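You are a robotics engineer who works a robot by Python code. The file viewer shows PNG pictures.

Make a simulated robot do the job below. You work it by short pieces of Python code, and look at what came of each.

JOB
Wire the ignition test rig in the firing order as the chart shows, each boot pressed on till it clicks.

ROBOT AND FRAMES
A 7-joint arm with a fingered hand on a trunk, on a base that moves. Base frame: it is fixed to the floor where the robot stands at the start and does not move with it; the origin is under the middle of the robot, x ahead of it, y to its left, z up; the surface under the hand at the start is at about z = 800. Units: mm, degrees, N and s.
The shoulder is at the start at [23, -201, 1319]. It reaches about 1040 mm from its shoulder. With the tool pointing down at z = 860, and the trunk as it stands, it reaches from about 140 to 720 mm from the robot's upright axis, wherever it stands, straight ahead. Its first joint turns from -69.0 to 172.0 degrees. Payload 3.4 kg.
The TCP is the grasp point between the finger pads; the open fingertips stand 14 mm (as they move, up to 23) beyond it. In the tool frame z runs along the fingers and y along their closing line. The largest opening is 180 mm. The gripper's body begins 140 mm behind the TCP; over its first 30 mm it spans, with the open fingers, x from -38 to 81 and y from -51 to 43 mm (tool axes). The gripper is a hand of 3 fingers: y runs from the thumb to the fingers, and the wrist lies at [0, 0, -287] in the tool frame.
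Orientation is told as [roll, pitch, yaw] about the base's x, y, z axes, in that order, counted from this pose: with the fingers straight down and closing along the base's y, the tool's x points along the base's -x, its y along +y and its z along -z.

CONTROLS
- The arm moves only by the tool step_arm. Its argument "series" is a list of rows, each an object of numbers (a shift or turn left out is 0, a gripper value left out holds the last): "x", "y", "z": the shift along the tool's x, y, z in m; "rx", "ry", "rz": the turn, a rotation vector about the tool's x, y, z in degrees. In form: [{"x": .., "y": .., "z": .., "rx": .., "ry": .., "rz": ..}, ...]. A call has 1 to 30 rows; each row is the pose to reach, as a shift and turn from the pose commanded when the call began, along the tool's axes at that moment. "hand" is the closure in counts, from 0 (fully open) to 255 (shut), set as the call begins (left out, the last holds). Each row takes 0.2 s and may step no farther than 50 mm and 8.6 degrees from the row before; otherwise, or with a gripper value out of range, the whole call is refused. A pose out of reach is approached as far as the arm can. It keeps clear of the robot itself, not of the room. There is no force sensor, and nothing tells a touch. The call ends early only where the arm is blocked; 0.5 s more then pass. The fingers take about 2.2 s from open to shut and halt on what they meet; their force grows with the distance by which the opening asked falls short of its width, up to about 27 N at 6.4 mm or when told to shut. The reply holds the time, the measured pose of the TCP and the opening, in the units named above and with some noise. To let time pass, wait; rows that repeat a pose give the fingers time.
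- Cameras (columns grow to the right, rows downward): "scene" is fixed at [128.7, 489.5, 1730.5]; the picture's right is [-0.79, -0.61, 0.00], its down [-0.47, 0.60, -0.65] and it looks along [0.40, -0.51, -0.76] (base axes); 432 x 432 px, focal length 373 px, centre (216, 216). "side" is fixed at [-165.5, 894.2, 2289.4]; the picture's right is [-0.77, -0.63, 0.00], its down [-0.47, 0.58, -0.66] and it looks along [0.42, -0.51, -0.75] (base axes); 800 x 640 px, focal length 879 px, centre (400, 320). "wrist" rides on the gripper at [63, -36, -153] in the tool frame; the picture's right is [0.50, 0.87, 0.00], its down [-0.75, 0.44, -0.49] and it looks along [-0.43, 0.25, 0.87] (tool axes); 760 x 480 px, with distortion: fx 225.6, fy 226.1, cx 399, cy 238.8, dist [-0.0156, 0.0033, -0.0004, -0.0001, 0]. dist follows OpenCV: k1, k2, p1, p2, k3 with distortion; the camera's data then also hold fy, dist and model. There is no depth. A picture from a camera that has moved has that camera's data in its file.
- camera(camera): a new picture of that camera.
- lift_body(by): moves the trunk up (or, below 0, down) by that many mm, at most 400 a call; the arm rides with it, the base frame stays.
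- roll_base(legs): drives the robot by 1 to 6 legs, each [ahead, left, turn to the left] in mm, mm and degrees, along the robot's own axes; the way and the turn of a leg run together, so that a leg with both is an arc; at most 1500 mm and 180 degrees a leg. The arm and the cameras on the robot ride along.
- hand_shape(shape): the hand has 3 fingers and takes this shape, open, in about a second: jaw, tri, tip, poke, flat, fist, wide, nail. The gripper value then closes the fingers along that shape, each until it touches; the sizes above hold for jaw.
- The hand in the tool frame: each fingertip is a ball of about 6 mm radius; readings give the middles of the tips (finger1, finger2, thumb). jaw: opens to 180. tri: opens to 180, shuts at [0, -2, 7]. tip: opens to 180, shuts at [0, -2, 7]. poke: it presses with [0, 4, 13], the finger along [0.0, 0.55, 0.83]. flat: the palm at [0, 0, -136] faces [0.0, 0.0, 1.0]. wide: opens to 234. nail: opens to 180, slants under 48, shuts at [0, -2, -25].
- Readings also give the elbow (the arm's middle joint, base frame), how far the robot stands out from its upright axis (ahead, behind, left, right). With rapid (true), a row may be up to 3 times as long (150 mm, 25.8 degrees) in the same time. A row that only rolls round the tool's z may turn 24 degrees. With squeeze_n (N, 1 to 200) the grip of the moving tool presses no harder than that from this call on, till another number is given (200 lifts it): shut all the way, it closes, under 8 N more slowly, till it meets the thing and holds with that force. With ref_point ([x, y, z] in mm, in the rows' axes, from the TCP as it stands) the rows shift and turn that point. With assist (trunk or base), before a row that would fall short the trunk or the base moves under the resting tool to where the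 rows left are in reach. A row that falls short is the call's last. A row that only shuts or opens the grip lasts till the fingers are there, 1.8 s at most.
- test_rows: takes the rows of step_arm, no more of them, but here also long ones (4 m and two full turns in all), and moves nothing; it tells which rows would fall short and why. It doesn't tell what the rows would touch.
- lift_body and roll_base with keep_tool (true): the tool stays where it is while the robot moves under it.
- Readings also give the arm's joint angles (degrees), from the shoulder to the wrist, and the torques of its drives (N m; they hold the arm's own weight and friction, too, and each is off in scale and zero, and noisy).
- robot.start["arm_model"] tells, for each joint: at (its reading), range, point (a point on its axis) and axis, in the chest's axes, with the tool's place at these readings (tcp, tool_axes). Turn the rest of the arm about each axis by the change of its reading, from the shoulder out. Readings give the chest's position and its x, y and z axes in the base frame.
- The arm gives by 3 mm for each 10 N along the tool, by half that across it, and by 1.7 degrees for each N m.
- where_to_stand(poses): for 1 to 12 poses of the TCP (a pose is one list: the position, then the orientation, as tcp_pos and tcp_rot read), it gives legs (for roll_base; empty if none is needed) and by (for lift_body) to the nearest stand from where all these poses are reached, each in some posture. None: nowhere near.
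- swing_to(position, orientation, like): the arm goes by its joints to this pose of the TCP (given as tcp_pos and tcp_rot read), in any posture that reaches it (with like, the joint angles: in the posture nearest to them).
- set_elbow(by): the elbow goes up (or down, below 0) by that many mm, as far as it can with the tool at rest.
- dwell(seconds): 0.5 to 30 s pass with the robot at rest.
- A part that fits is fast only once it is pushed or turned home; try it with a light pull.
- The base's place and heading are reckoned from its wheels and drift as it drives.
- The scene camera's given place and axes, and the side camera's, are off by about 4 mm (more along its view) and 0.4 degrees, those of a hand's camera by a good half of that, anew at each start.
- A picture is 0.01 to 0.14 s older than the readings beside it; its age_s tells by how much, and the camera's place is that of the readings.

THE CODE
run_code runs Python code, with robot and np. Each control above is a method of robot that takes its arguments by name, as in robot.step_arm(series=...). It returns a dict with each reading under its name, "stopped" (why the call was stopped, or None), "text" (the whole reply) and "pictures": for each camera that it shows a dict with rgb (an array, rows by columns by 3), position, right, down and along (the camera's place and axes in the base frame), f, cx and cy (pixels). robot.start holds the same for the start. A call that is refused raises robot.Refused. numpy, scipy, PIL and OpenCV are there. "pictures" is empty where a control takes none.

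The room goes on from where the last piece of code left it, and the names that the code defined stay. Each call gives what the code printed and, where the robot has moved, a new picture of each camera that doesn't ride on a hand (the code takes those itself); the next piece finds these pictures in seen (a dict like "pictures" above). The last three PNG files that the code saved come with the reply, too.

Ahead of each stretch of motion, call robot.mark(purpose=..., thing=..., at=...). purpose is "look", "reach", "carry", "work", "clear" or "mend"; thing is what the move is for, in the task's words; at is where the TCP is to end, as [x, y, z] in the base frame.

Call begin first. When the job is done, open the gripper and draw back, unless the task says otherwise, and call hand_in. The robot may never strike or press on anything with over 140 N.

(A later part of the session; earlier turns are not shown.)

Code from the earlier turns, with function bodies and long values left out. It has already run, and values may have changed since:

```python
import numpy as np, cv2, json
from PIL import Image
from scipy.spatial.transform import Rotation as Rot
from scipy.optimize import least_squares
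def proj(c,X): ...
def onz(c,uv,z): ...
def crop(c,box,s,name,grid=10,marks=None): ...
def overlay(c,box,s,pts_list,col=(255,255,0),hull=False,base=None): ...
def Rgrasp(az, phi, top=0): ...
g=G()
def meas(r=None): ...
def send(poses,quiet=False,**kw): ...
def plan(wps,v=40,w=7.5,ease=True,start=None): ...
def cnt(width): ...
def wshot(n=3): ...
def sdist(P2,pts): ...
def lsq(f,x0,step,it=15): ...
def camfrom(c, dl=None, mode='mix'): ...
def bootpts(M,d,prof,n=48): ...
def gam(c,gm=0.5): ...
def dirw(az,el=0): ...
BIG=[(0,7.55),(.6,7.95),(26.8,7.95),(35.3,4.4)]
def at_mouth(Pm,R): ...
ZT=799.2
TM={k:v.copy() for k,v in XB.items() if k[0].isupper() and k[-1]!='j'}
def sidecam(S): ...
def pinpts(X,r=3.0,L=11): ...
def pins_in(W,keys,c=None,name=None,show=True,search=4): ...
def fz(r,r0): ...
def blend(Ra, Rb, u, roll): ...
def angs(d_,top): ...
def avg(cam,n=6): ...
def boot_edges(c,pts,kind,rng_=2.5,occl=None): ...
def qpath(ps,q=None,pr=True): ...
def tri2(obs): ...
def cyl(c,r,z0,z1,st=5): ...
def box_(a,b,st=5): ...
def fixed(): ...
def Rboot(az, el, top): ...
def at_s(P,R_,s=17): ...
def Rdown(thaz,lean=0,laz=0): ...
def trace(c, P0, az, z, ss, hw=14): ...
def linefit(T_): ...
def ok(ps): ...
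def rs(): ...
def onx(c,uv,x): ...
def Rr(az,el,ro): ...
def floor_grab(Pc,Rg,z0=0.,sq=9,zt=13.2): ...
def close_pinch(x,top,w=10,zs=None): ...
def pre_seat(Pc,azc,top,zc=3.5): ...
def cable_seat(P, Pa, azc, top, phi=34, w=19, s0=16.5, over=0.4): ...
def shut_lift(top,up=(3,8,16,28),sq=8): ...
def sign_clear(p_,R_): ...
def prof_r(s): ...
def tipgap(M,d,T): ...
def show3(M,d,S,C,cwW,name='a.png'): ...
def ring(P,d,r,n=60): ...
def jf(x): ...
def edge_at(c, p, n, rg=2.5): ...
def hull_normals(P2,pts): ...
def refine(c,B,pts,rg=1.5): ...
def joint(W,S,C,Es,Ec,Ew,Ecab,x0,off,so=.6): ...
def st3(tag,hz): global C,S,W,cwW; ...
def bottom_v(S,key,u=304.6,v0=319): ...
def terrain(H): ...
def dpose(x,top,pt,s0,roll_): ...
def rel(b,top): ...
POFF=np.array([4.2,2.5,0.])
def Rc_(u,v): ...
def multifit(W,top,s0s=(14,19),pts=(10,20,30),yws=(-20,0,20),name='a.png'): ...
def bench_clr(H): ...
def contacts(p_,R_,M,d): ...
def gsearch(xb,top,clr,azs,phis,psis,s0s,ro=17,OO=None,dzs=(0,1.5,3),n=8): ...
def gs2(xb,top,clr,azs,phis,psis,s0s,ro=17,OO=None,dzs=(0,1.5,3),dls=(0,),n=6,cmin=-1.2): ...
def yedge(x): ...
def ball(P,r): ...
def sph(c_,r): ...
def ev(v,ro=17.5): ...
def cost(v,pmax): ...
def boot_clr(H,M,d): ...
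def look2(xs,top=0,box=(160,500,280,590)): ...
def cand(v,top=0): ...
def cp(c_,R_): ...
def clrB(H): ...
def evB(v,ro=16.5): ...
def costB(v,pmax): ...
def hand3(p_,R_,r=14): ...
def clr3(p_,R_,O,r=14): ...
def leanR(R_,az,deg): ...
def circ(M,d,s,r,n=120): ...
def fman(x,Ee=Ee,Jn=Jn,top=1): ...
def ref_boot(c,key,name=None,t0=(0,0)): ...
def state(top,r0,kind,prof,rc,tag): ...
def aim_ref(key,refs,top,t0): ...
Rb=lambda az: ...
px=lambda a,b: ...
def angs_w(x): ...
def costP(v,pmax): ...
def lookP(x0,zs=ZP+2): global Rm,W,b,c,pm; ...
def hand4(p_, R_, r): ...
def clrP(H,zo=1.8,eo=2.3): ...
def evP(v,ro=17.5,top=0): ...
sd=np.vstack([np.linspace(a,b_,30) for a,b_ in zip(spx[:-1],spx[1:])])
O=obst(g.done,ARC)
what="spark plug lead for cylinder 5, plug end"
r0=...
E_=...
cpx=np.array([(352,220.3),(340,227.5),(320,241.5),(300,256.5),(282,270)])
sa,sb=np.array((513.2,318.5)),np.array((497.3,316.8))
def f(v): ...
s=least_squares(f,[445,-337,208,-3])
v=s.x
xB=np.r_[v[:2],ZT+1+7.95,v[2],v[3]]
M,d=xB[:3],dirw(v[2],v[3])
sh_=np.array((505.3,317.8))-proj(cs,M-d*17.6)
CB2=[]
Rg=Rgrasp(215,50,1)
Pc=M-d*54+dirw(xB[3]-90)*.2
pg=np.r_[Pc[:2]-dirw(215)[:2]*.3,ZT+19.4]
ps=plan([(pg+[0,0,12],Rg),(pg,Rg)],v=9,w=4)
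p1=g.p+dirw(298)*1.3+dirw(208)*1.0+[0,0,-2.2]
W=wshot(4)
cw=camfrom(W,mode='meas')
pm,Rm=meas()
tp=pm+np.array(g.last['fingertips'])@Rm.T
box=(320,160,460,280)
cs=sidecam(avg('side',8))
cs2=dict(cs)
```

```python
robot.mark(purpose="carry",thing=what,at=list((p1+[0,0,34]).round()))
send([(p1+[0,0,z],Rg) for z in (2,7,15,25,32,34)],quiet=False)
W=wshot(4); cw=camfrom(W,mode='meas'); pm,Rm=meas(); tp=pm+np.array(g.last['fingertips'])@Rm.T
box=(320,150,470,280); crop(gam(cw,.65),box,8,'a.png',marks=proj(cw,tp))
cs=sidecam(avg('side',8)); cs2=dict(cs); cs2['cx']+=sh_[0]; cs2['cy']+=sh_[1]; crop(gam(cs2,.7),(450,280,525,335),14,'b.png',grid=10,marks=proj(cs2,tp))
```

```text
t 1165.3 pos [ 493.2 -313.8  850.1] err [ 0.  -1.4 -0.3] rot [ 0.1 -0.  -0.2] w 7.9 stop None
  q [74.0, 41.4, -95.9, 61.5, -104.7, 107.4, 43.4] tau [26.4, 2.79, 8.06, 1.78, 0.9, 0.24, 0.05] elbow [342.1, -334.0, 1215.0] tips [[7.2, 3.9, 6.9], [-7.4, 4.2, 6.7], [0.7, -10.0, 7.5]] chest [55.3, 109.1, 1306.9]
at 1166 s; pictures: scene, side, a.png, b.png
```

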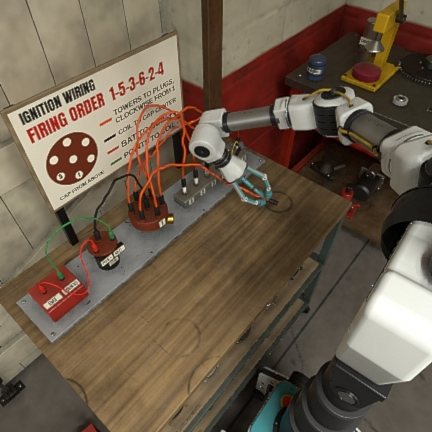

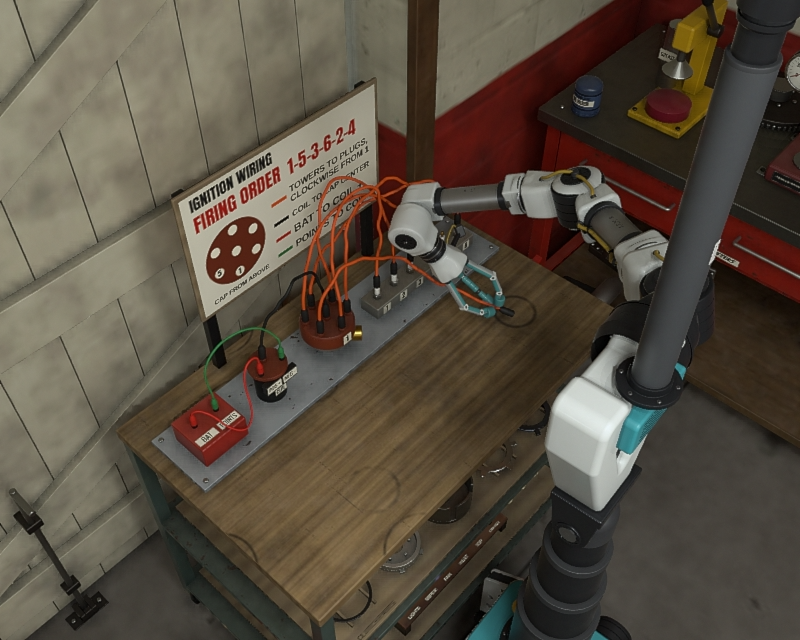

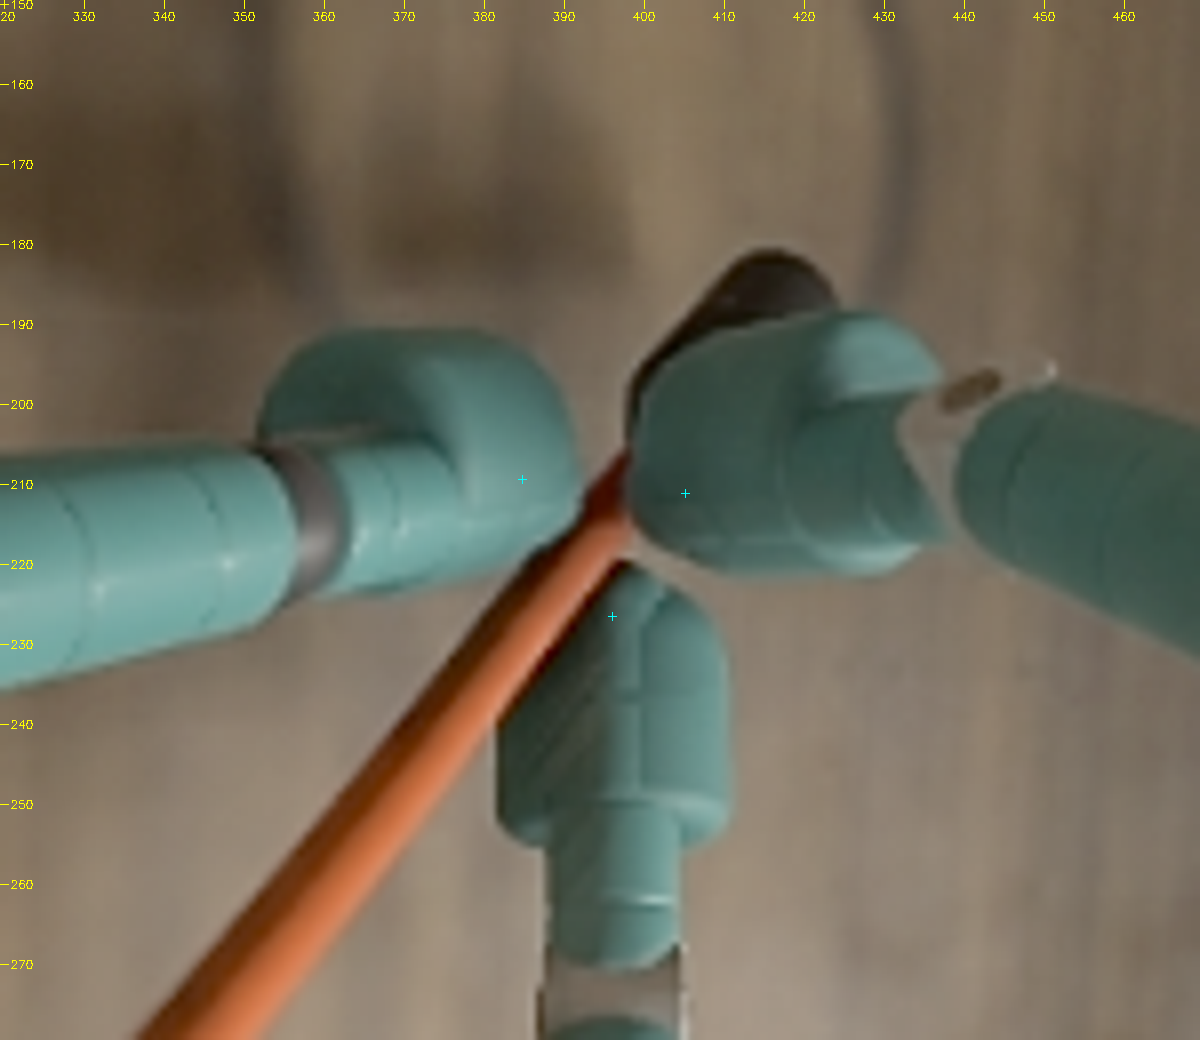

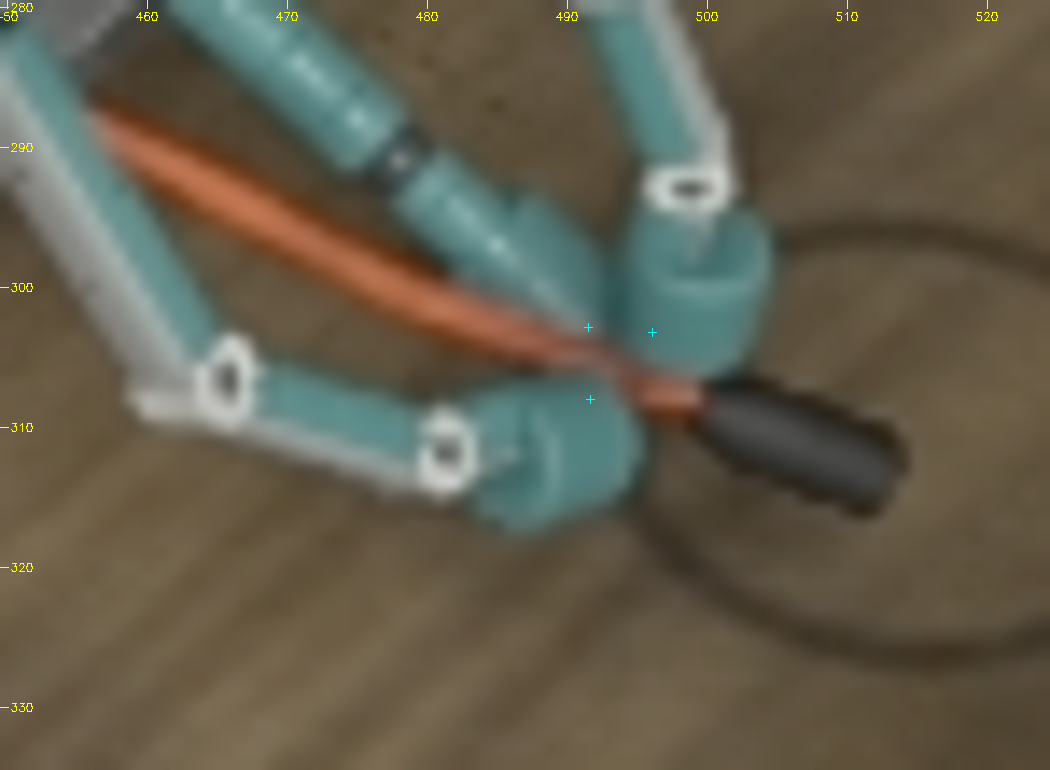

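```python
def Raz(az,phi): return Rgrasp(az,phi,1)
wp=[(np.array([520,-340,890.]),Raz(219,64)),(np.array([590,-385,960.]),Raz(228,90)),(np.array([630,-398,985.]),Raz(232,102))]
ps=plan(wp,v=20,w=5); print(len(ps)); qpath(ps)
O2={k:v for k,v in O.items() if k!='aB'}
res={}
for a,b in ps:
    for cl in clr3(a,b,O2,r=9):
        if cl[1] not in res or cl[0]<res[cl[1]][0]: res[cl[1]]=cl
print(sorted(res.values())[:4])
robot.mark(purpose="carry",thing=what,at=[630,-398,985])
if ok(ps): send(ps,hand=cnt(6),squeeze_n=6)
W=wshot(4); cw=camfrom(W,mode='meas'); pm,Rm=meas(); tp=pm+np.array(g.last['fingertips'])@Rm.T
Image.fromarray(gam(W,.75)['rgb']).save('c.png')
box=(330,140,470,270); crop(gam(cw,.65),box,8,'a.png',marks=proj(cw,tp))
cs=sidecam(avg('side',8)); cs2=dict(cs); cs2['cx']+=sh_[0]; cs2['cy']+=sh_[1]; crop(gam(cs2,.7),(400,170,520,280),10,'b.png',grid=10,marks=proj(cs2,tp))
```

```text
13
[[  75   43  -95   63 -105  106   42    0]
 [  77   50  -93   69 -104  101   38    0]
 [  79   56  -89   72 -102   96   32    0]
 [  80   60  -86   72  -99   91   24    0]
 [  80   63  -83   69  -94   87   14    0]
 [  79   64  -79   63  -88   83    4    0]
 [  78   63  -78   59  -85   82   -1    0]] [ 78  63 -78  59 -85  82  -1   0]
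[(-9.7, 'aD', 'p', 1126), (18.5, 'aF', 'p', 1083), (19.7, 'aE', 'p', 1083), (24.4, 'aC', 't', 1004)]
t 1169.2 pos [ 630.3 -399.7  985. ] err [ 0.3 -1.7  0. ] rot [-0.1 -0.  -0.2] w 6.1 stop None
  q [78.2, 63.7, -77.1, 61.1, -85.7, 82.3, 0.6] tau [21.4, 6.02, 9.2, 2.36, 1.38, -0.21, 0.13] elbow [233.8, -427.5, 1271.2] tips [[9.2, 4.7, 6.7], [-8.7, 5.4, 7.9], [-0.1, -8.9, 6.7]] chest [54.6, 107.5, 1307.2]
at 1169 s; pictures: scene, side, c.png, a.png, b.png
```

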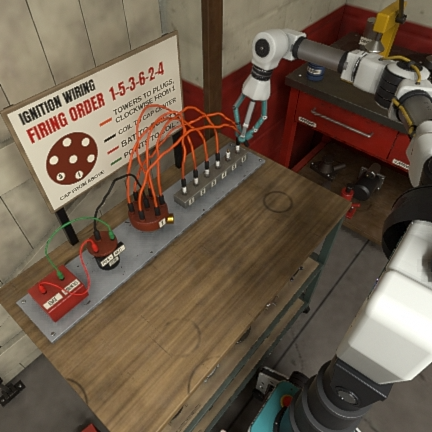

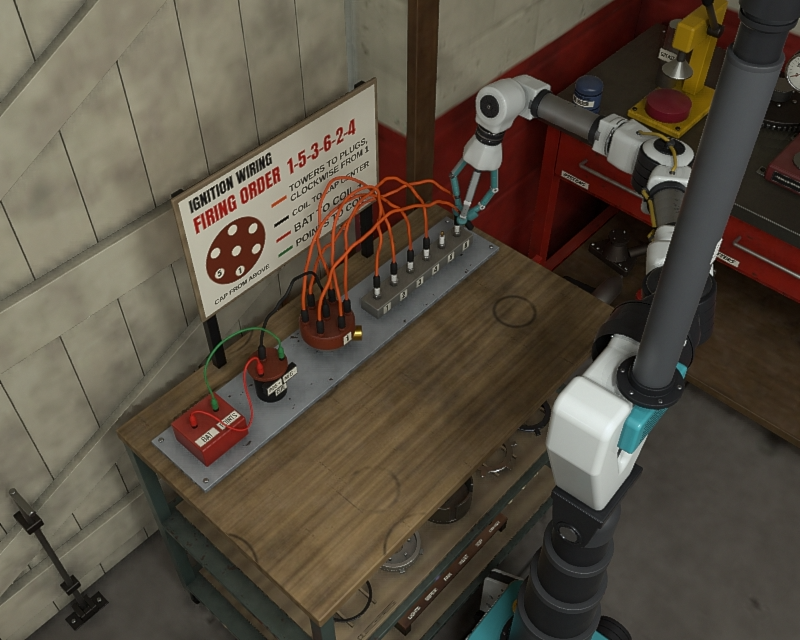

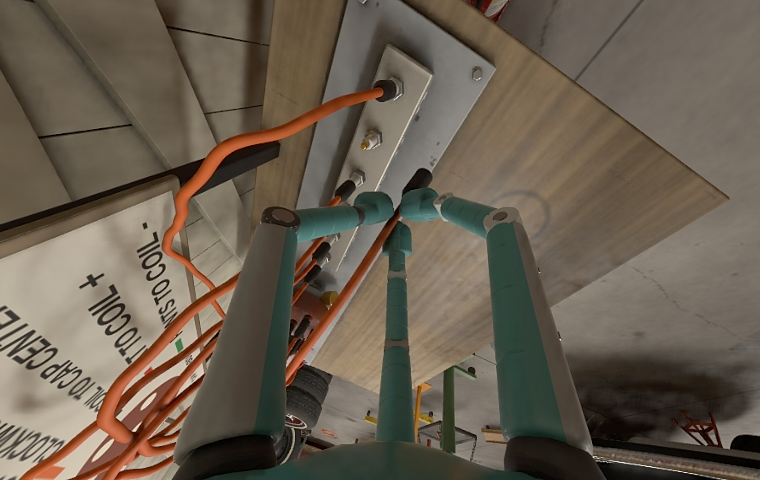

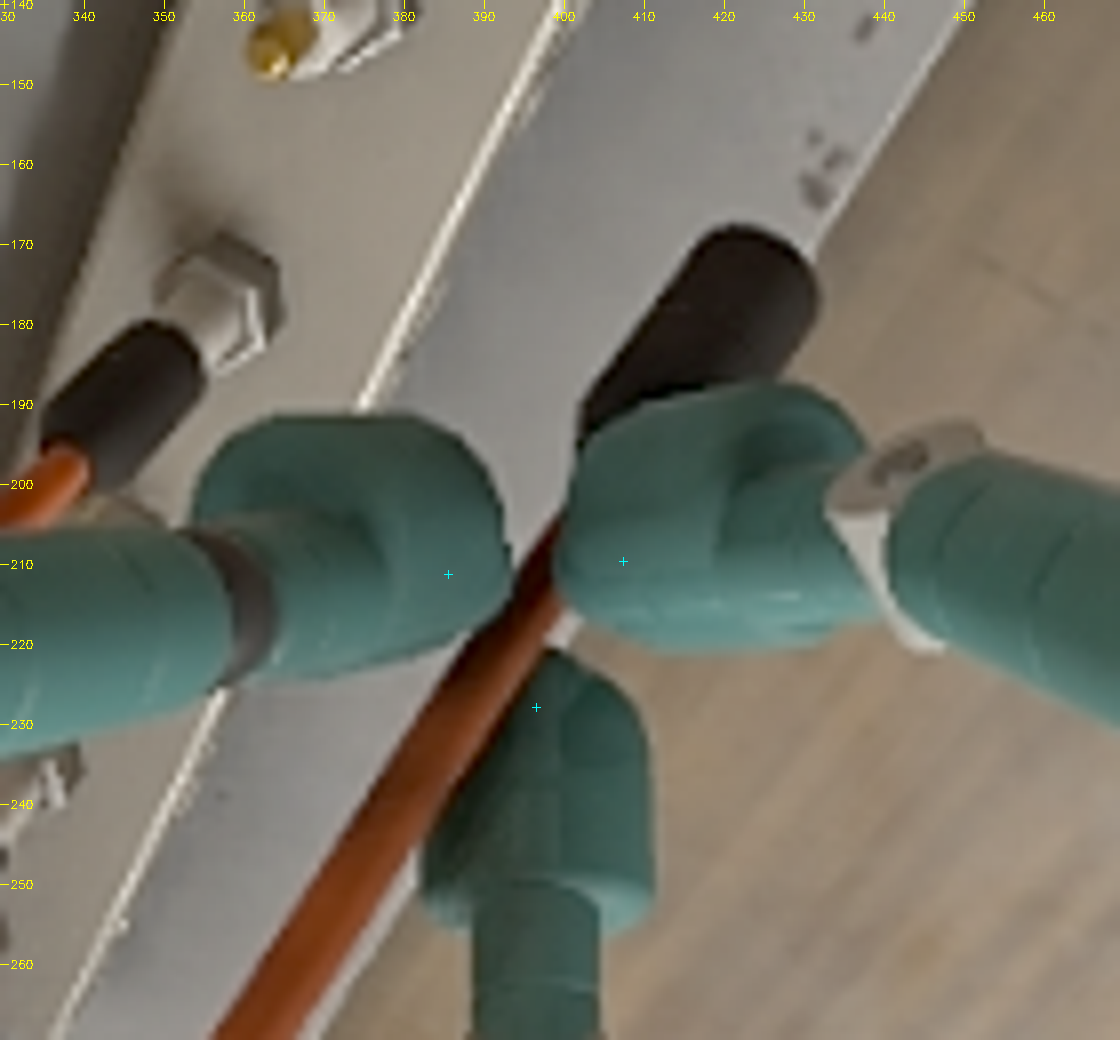

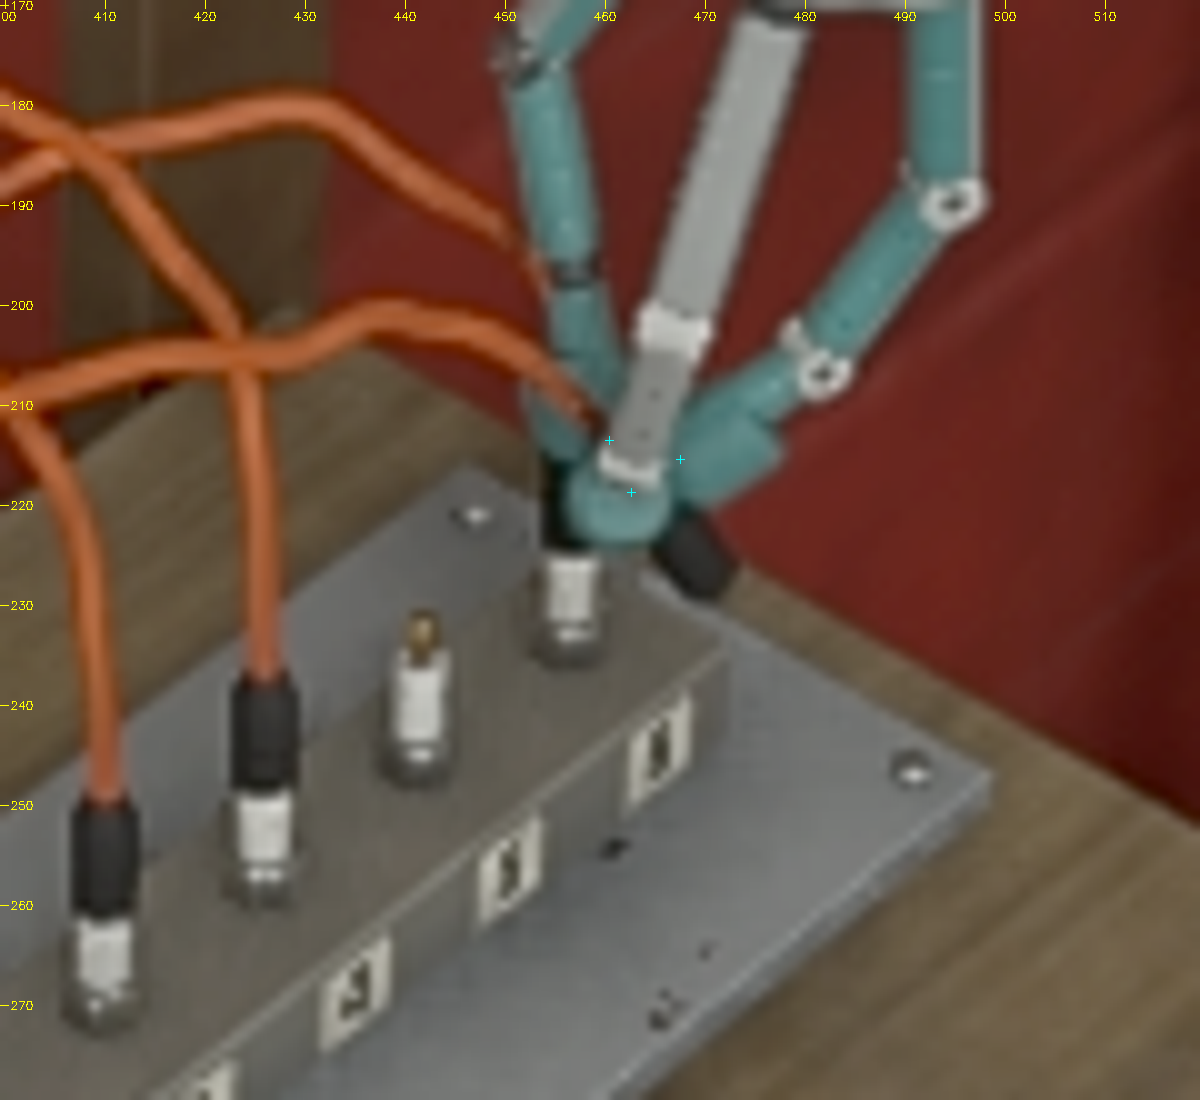

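```python
print(POFF if 'POFF' in globals() else None)
c=camfrom(W); obs,ims=pins_in(W,['P5'],c,search=9)
if obs: print((onz(c,obs['P5'],TM['P5'][2])-TM['P5']).round(2))
lst=[]
for k in ('P4','P6'):
    try: t,i2=ref_boot(c,k,t0=(onz(c,obs['P5'],TM['P5'][2])-TM['P5'])[:2]); lst.append(i2)
    except Exception as e: print(k,e)
Image.fromarray(np.hstack(lst+[np.array(Image.fromarray(i).resize((480,480))) for i in ims])).save('a.png')
```

```text
[4.2 2.5 0. ]
  P5 [ 2.18 -3.42] 1.0 0.32;
[-1.27 -4.28  0.  ]
P4 off [-1.11 -3.73] 45 0.14
P6 off [-0.79 -3.59] 42 0.2
at 1169 s; pictures: a.png
```

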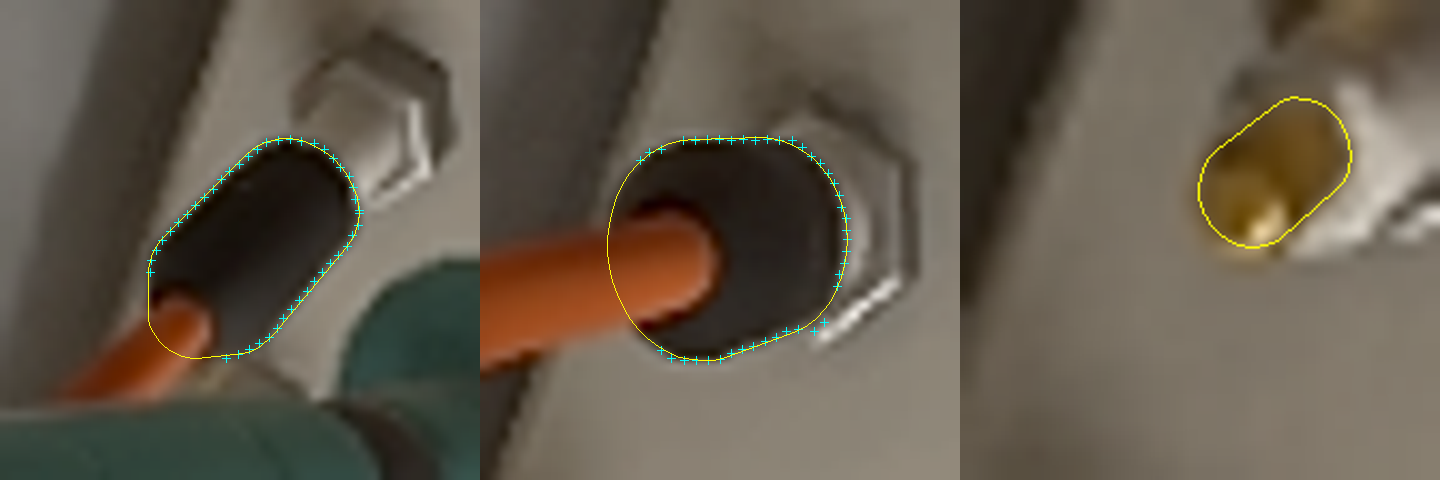

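```python
tP=np.array([-1.0,-3.75,0]); D=np.array([0,0,-1.])
def side_local(S,keys=('P3','P4'),tP=tP,s0=(0,0)):
    c=sidecam(S); s=np.array(s0,float)
    for rg in(3,2,1.2):
        c2=dict(c); c2['cx']+=s[0]; c2['cy']+=s[1]; EE=[]
        for k in keys:
            M=TM[k]+tP+[0,0,-11.3]; a=proj(c2,M-D*35); 
            EE.append(boot_edges(c2,bootpts(M,D,BIG),'black',rg,lambda e,teal:teal or np.linalg.norm(e-a)<2.2).reshape(-1,2))
        def f(s):
            c2=dict(c); c2['cx']+=s[0]; c2['cy']+=s[1]; r=np.concatenate([sdist(proj(c2,bootpts(TM[k]+tP+[0,0,-11.3],D,BIG)),E) for k,E in zip(keys,EE)]); return np.sign(r)*np.sqrt(np.log1p((r/.3)**2))*.3
        s,r_=lsq(f,s,np.array([.05,.05]),8)
    c2=dict(c); c2['cx']+=s[0]; c2['cy']+=s[1]; return c2,s,np.vstack(EE)
S=avg('side',10); s0=np.array((425.9,243))-proj(sidecam(S),TM['P4']+tP+[0,0,6]); cs2,sP,EE=side_local(S,s0=s0); print(s0.round(2),sP.round(2))
def fit_hang(W,cs2,x0,name='a.png',sg0=48,wsg=.12,use_side=True,mode='mix'):
    # x: mouth (world), tilt toward x, tilt toward y of the axis
    c=camfrom(W,mode=mode); pm=(W['tp']+W['cp'])/2 if mode=='mix' else W['tp']; tips=pm+np.array(g.last['fingertips'])@W['tR'].T; gc=tips.mean(0); x=np.array(x0,float)
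    dv=lambda x:np.r_[x[3],x[4],-1]/np.linalg.norm([x[3],x[4],1]); rob=lambda r,k:np.sign(r)*np.sqrt(np.log1p((r/k)**2))*k
    for rg in(4,2.5,1.5,1.2):
        M,d=x[:3],dv(x); Ew=boot_edges(c,bootpts(M,d,BIG),'black',rg,lambda e,t:t or np.linalg.norm(e-proj(c,M-d*35))<6).reshape(-1,2)
        Es=boot_edges(cs2,bootpts(M,d,BIG),'black',max(1,rg*.6),lambda e,t:t or np.linalg.norm(e-proj(cs2,M-d*35))<3).reshape(-1,2) if use_side else np.zeros((0,2))
        def f(x):
            M,d=x[:3],dv(x); v=gc-M; sg=-v@d; off=v+d*sg
            return np.r_[rob(sdist(proj(c,bootpts(M,d,BIG)),Ew),.4),rob(sdist(proj(cs2,bootpts(M,d,BIG)),Es),.4)*.8 if len(Es) else [],(sg-sg0)*wsg,off*.12]
        x,r_=lsq(f,x,np.array([.1,.1,.1,.005,.005]),10)
    M,d=x[:3],dv(x); v=gc-M; sg=-v@d; g.M=W['tR'].T@(M-pm); g.d=W['tR'].T@d; g.mo=M; g.dw=d
    print('mouth',M.round(1),'axis',d.round(3),'tilt',np.degrees(np.arccos(-d[2])).round(1),'sg',sg.round(1),'off',(v+d*sg).round(1),'n',len(Ew),len(Es),'rms',np.sqrt(np.mean(r_**2)).round(2),'tool M',g.M.round(1),'pitch,yaw',np.round(angs(g.d,1),1))
    ims=[]
    for cc,E_,h,s in((c,Ew,30,10),(cs2,Es,15,20)):
        q=proj(cc,M-d*15); box=[int(q[0])-h,int(q[1])-h,int(q[0])+h,int(q[1])+h]
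        ims.append(overlay(cc,box,s,[bootpts(M,d,BIG),pinpts(TM['P5']+tP,3.1,11)],hull=True,base=crop(gam(cc,.7),box,s,None,marks=E_ if len(E_) else None)))
    g.im=np.hstack(ims)
    if name: Image.fromarray(g.im).save(name)
    return x
M0,e=tri2([(camfrom(W),(424,175.5)),(cs2,(470.7,226.5))]); gc=pm+np.array(g.last['fingertips']).mean(0)@Rm.T; d0=M0-gc; print(M0.round(1),e,np.linalg.norm(d0).round(1),(d0/np.linalg.norm(d0)).round(2))
xh=fit_hang(W,cs2,np.r_[M0,d0[:2]/-d0[2]])
```

```text
[0.72 1.77] [0.9  0.49]
[ 621.5 -418.6  930.6] 0.5 52.3 [-0.18 -0.38 -0.91]
mouth [ 621.7 -418.7  929. ] axis [-0.188 -0.448 -0.874] tilt 29.1 sg 53.9 off [-1.2 -3.2  1.9] n 53 16 rms 0.15 tool M [30.5 11.2 50.5] pitch,yaw [40.1 -7.3]
at 1169 s; pictures: a.png
```

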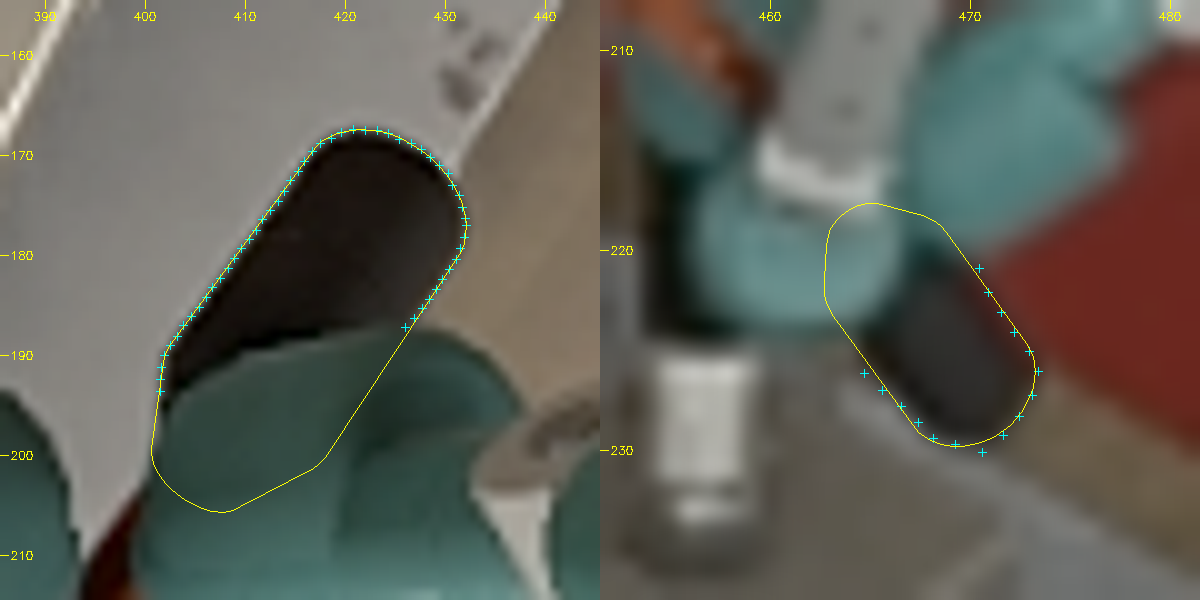

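```python
Rn=Raz(234,116); tg=TM['P5']+tP; pn=tg+[0,0,27+52]-Rn[:,2]*7+dirw(60)*3
ps=plan([(pn,Rn)],v=12,w=3); print(len(ps),pn.round(1)); qpath(ps)
res={}
for a,b in ps+[(pn-[0,0,45],Rn)]:
    for cl in clr3(a,b,O2,r=9):
        if cl[1] not in res or cl[0]<res[cl[1]][0]: res[cl[1]]=cl
print(sorted(res.values())[:4])
robot.mark(purpose="carry",thing=what,at=list(pn.round()))
if ok(ps): send(ps,squeeze_n=15)
W=wshot(4); cw=camfrom(W); pm,Rm=meas(); tp=pm+np.array(g.last['fingertips'])@Rm.T
Image.fromarray(gam(W,.75)['rgb']).save('c.png')
box=(330,130,470,260); crop(gam(cw,.65),box,8,'a.png',marks=proj(cw,tp))
S=avg('side',10); cs2=sidecam(S); cs2['cx']+=sP[0]; cs2['cy']+=sP[1]; crop(gam(cs2,.7),(400,170,490,260),12,'b.png',grid=10,marks=proj(cs2,tp))
```

```text
8 [ 689.4 -405.2  973.5]
[[ 77  63 -77  58 -84  82  -2   0]
 [ 76  62 -76  55 -82  81  -5   0]
 [ 76  61 -75  52 -81  80  -8   0]
 [ 75  60 -74  49 -79  79 -10   0]
 [ 74  59 -73  46 -77  79 -13   0]
 [ 73  57 -72  42 -75  79 -17   0]
 [ 73  56 -72  40 -74  79 -19   0]
 [ 73  56 -72  39 -73  79 -19   0]] [ 73  56 -72  39 -73  79 -19   0]
[(-6.9, 'aC', 't', 1007), (18.3, 'P6', '1', 907), (23.7, 'P5', '1', 886), (28.3, 'aD', '2', 941)]
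t 1172.0 pos [ 688.6 -405.5  973.8] err [-0.8 -0.3  0.3] rot [-0.2  0.  -0.1] w 6.4 stop None
  q [73.0, 56.9, -71.6, 41.9, -74.0, 78.2, -17.3] tau [23.68, 8.06, 7.62, 2.8, 1.39, -0.24, 0.14] elbow [266.0, -403.2, 1245.7] tips [[7.3, 5.1, 6.7], [-7.6, 5.4, 7.8], [-0.1, -8.9, 6.7]] chest [54.7, 107.4, 1307.2]
at 1172 s; pictures: scene, side, c.png, a.png, b.png
```

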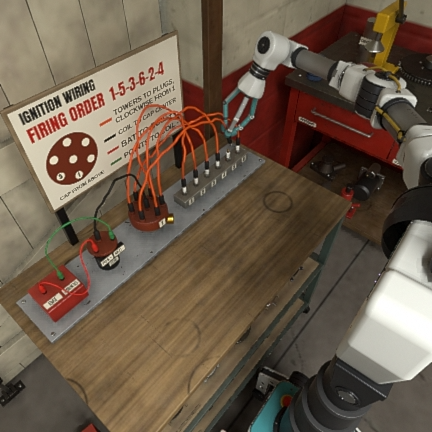

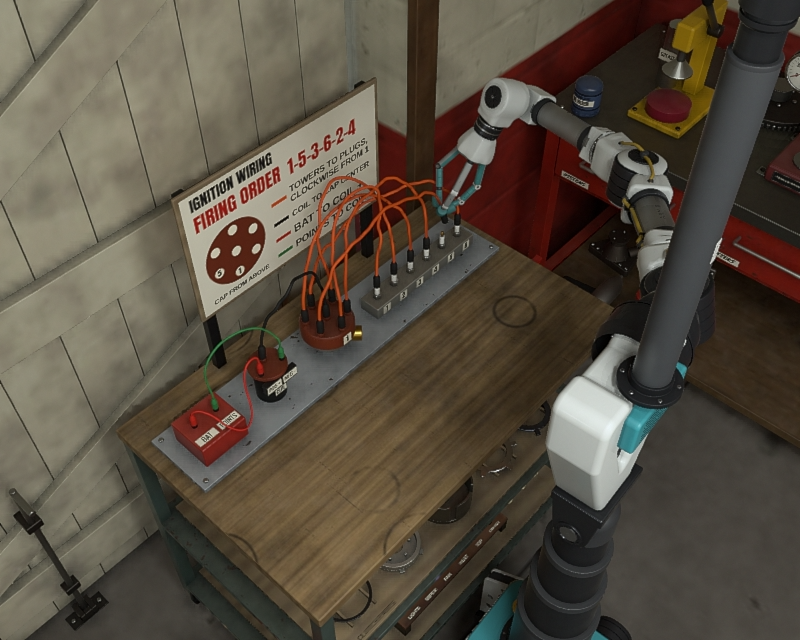

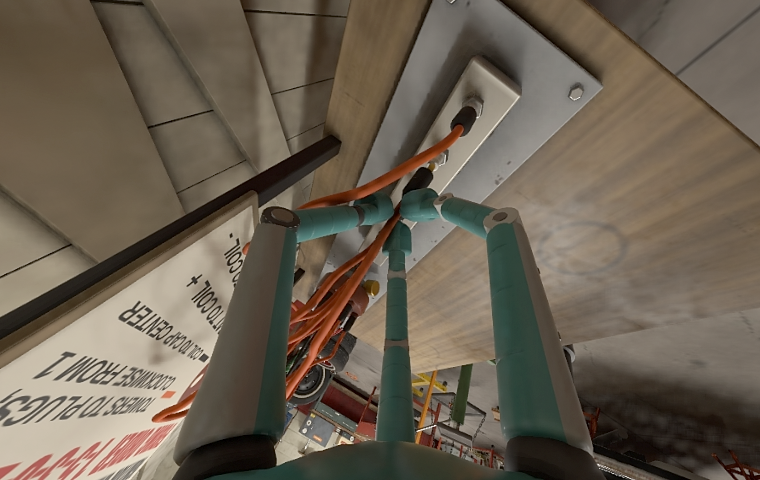

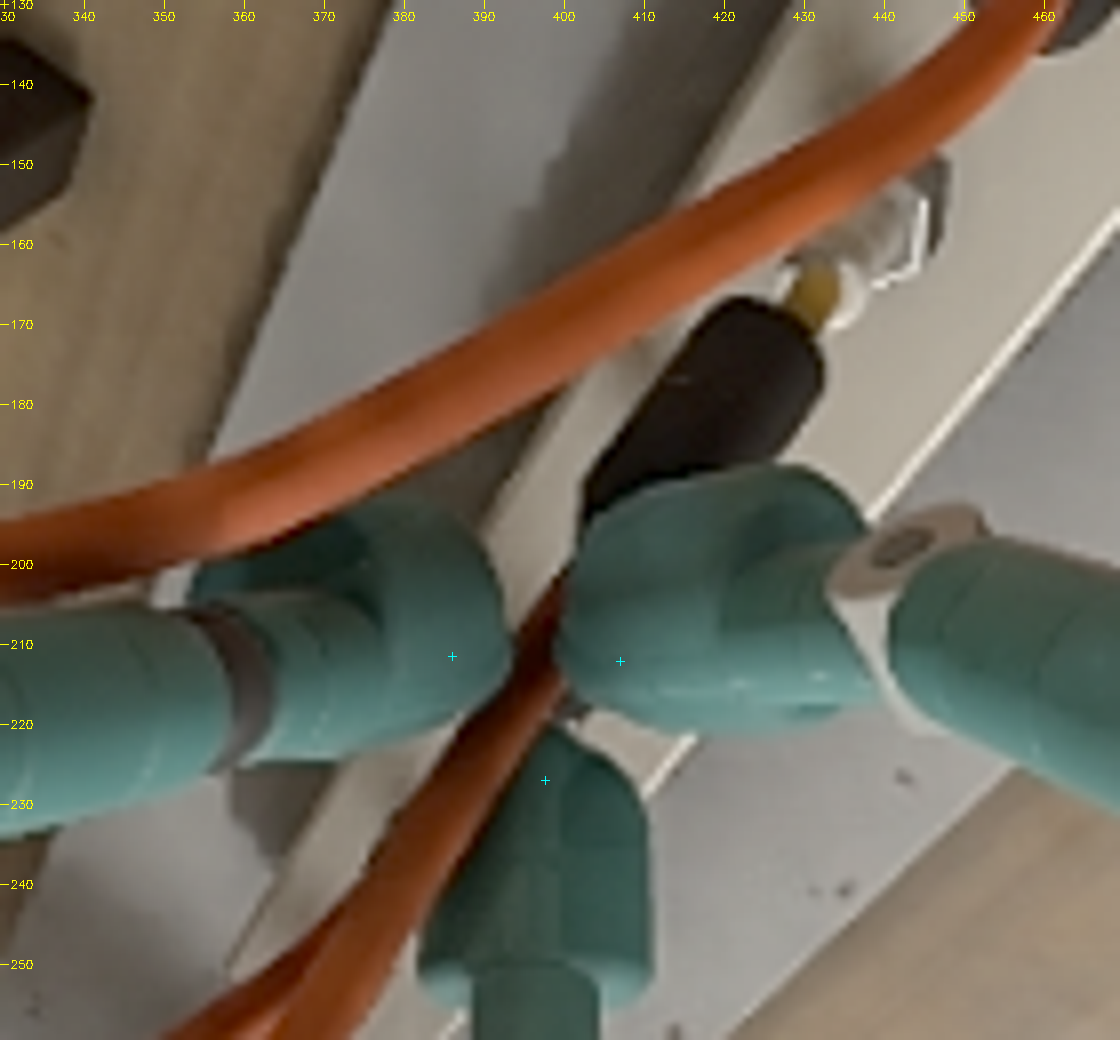

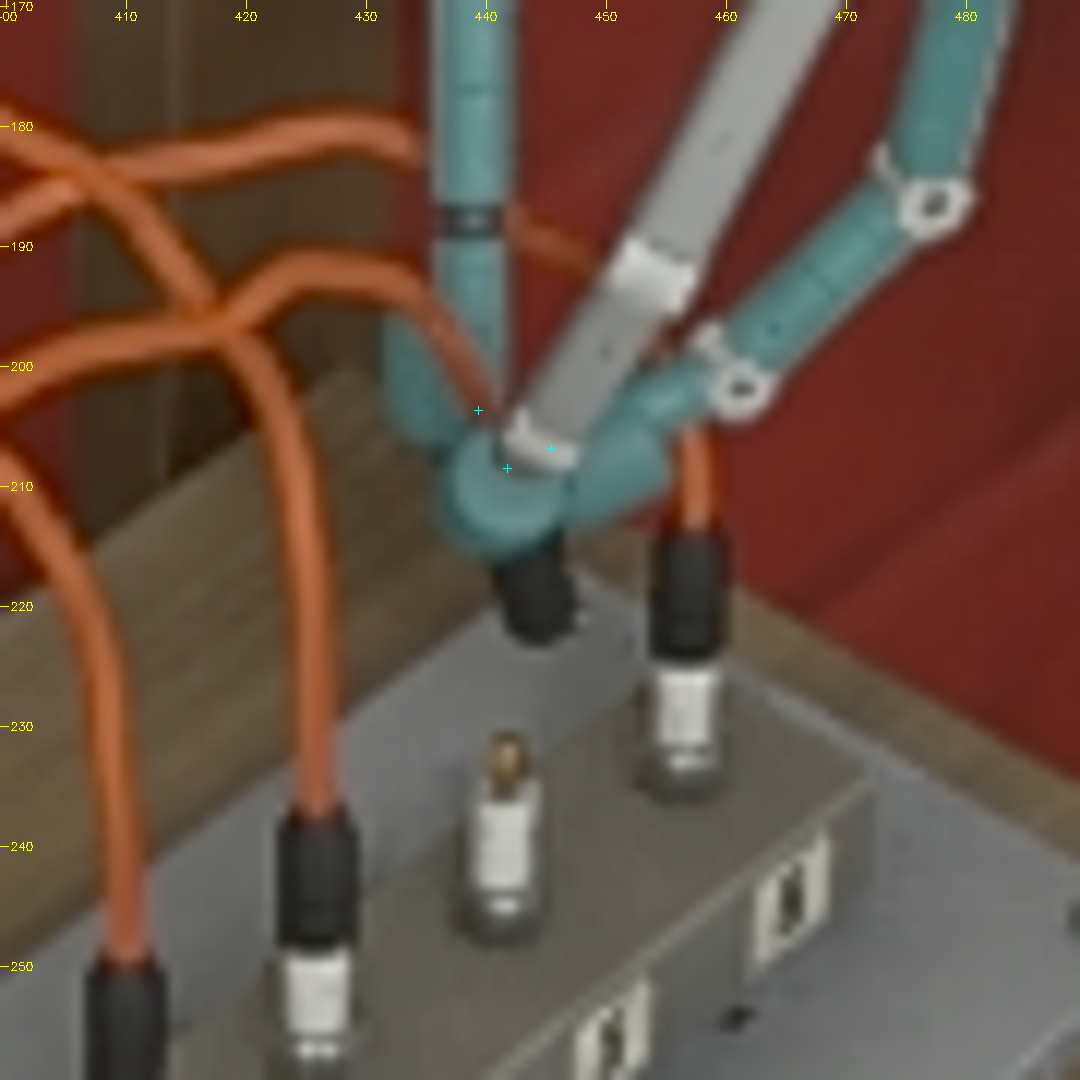

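```python
c=camfrom(W)
t6,i6=ref_boot(c,'P6',t0=tP[:2],name='b.png')
pm=(W['tp']+W['cp'])/2; M0=pm+W['tR']@g.M; d0=W['tR']@g.d
xh=fit_hang(W,cs2,np.r_[M0,d0[:2]/-d0[2]],sg0=52); print((g.mo-TM['P5']-tP).round(1),(W['tp']-W['cp']).round(1))
_=fit_hang(W,cs2,xh,sg0=52,use_side=False,name=None)
xh=fit_hang(W,cs2,xh,sg0=52)
```

```text
P6 off [-1.47 -3.2 ] 52 0.18
mouth [ 689.2 -415.6  914.8] axis [-0.048 -0.288 -0.956] tilt 17.0 sg 53.9 off [-1.5 -2.6  0.9] n 54 16 rms 0.17 tool M [31.6 11.2 49.4] pitch,yaw [41.1 -7.4]
[ -0.4 -10.3  26.6] [-0.8 -0.3  0.3]
mouth [ 689.3 -415.5  914.7] axis [-0.048 -0.28  -0.959] tilt 16.5 sg 54.0 off [-1.5 -2.3  0.7] n 54 0 rms 0.17 tool M [31.6 11.2 49.5] pitch,yaw [40.7 -7.1]
mouth [ 689.2 -415.6  914.8] axis [-0.048 -0.289 -0.956] tilt 17.0 sg 53.9 off [-1.5 -2.7  0.9] n 54 16 rms 0.17 tool M [31.6 11.2 49.4] pitch,yaw [41.1 -7.5]
at 1172 s; pictures: b.png, a.png
```

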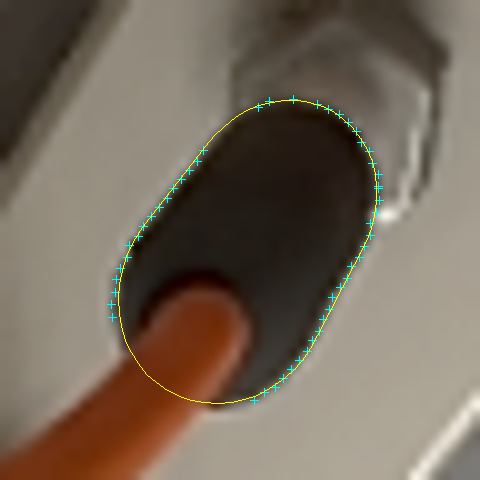

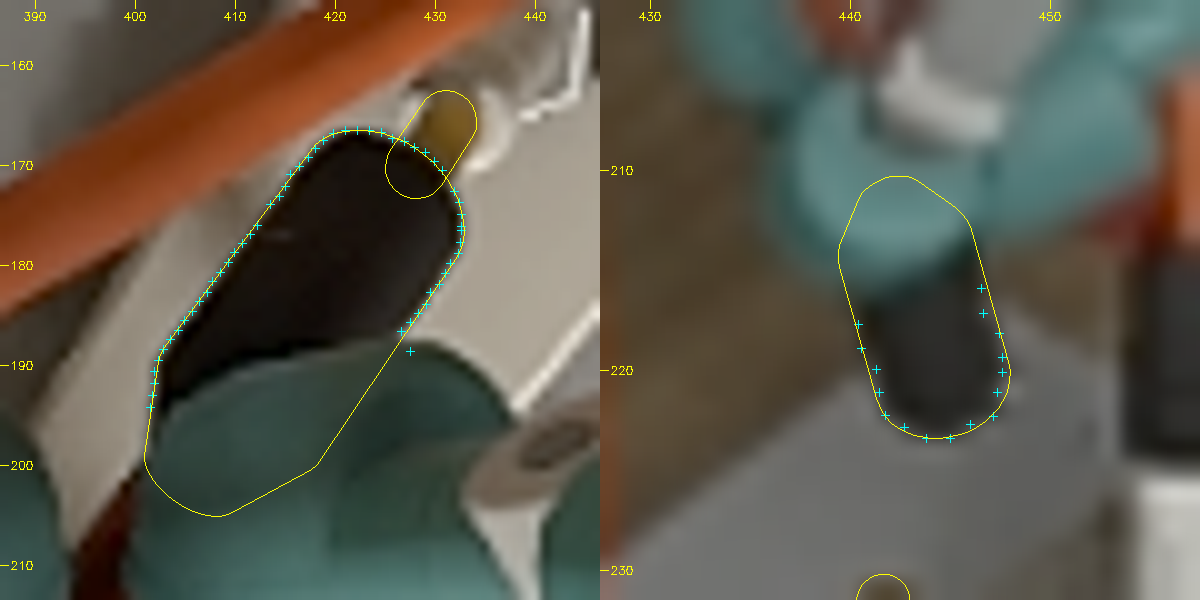

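```python
tP=np.array([-1.2,-3.5,0]); tg=TM['P5']+tP
v=g.R@g.d; ax=np.cross(v,[0,0,-1.]); ax/=np.linalg.norm(ax); Rn=Rot.from_rotvec(ax*np.radians(11)).as_matrix()@g.R
pT=at_mouth(tg+[0,.5,6.5],Rn); pmid=at_mouth(tg+[0,-2,15],blend(g.R,Rn,.7,0))
ps=plan([pmid,pT],v=8,w=3); qpath(ps); print(clr3(pT[0]-[0,0,20],Rn,O2,r=9)[:4])
robot.mark(purpose="carry",thing=what,at=list(pT[0].round()))
if ok(ps): r=send(ps); g.r0=r
W=wshot(4); c=camfrom(W); S=avg('side',10); cs2=sidecam(S); cs2['cx']+=sP[0]; cs2['cy']+=sP[1]
Image.fromarray(gam(W,.75)['rgb']).save('c.png')
t6,i6=ref_boot(c,'P6',t0=tP[:2],name='b.png')
pm=(W['tp']+W['cp'])/2; M0=pm+W['tR']@g.M; d0=W['tR']@g.d
xh=fit_hang(W,cs2,np.r_[M0,d0[:2]/-d0[2]],sg0=53.9); print((g.mo-TM['P5']-tP).round(1),(W['tp']-W['cp']).round(1))
```

```text
[[ 72  55 -71  38 -72  79 -20   0]
 [ 71  55 -70  35 -70  80 -23   0]
 [ 70  54 -69  32 -68  81 -25   0]
 [ 69  52 -68  28 -66  82 -28   0]
 [ 69  51 -68  25 -65  83 -30   0]
 [ 69  51 -67  23 -64  84 -31   0]] [ 69  51 -67  23 -64  84 -31   0]
[(13.1, 'aC', '1', 934), (19.4, 'P6', '1', 907), (28.8, 'P5', '1', 886), (32.5, 'aD', '2', 953)]
t 1173.8 pos [ 687.4 -407.8  954.4] err [ 0.1 -2.   0. ] rot [-0.1  0.2 -0.1] w 6.4 stop None
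  q [68.4, 52.5, -67.4, 27.8, -64.4, 82.7, -28.4] tau [23.67, 10.26, 6.09, 2.91, 1.37, -0.17, 0.14] elbow [286.4, -387.2, 1221.5] tips [[9.6, 4.8, 7.3], [-7.6, 5.4, 7.8], [0.2, -10.6, 6.6]] chest [54.5, 107.3, 1307.2]
P6 off [-0.9  -3.26] 82 0.2
mouth [ 690.4 -407.8  895.1] axis [ 0.002 -0.133 -0.991] tilt 7.7 sg 53.1 off [-0.8 -3.   0.4] n 38 18 rms 0.16 tool M [33.1  9.7 48.3] pitch,yaw [41.9 -9.5]
[ 0.9 -2.7  6.9] [ 0.1 -2.   0. ]
at 1174 s; pictures: scene, side, c.png, b.png, a.png
```

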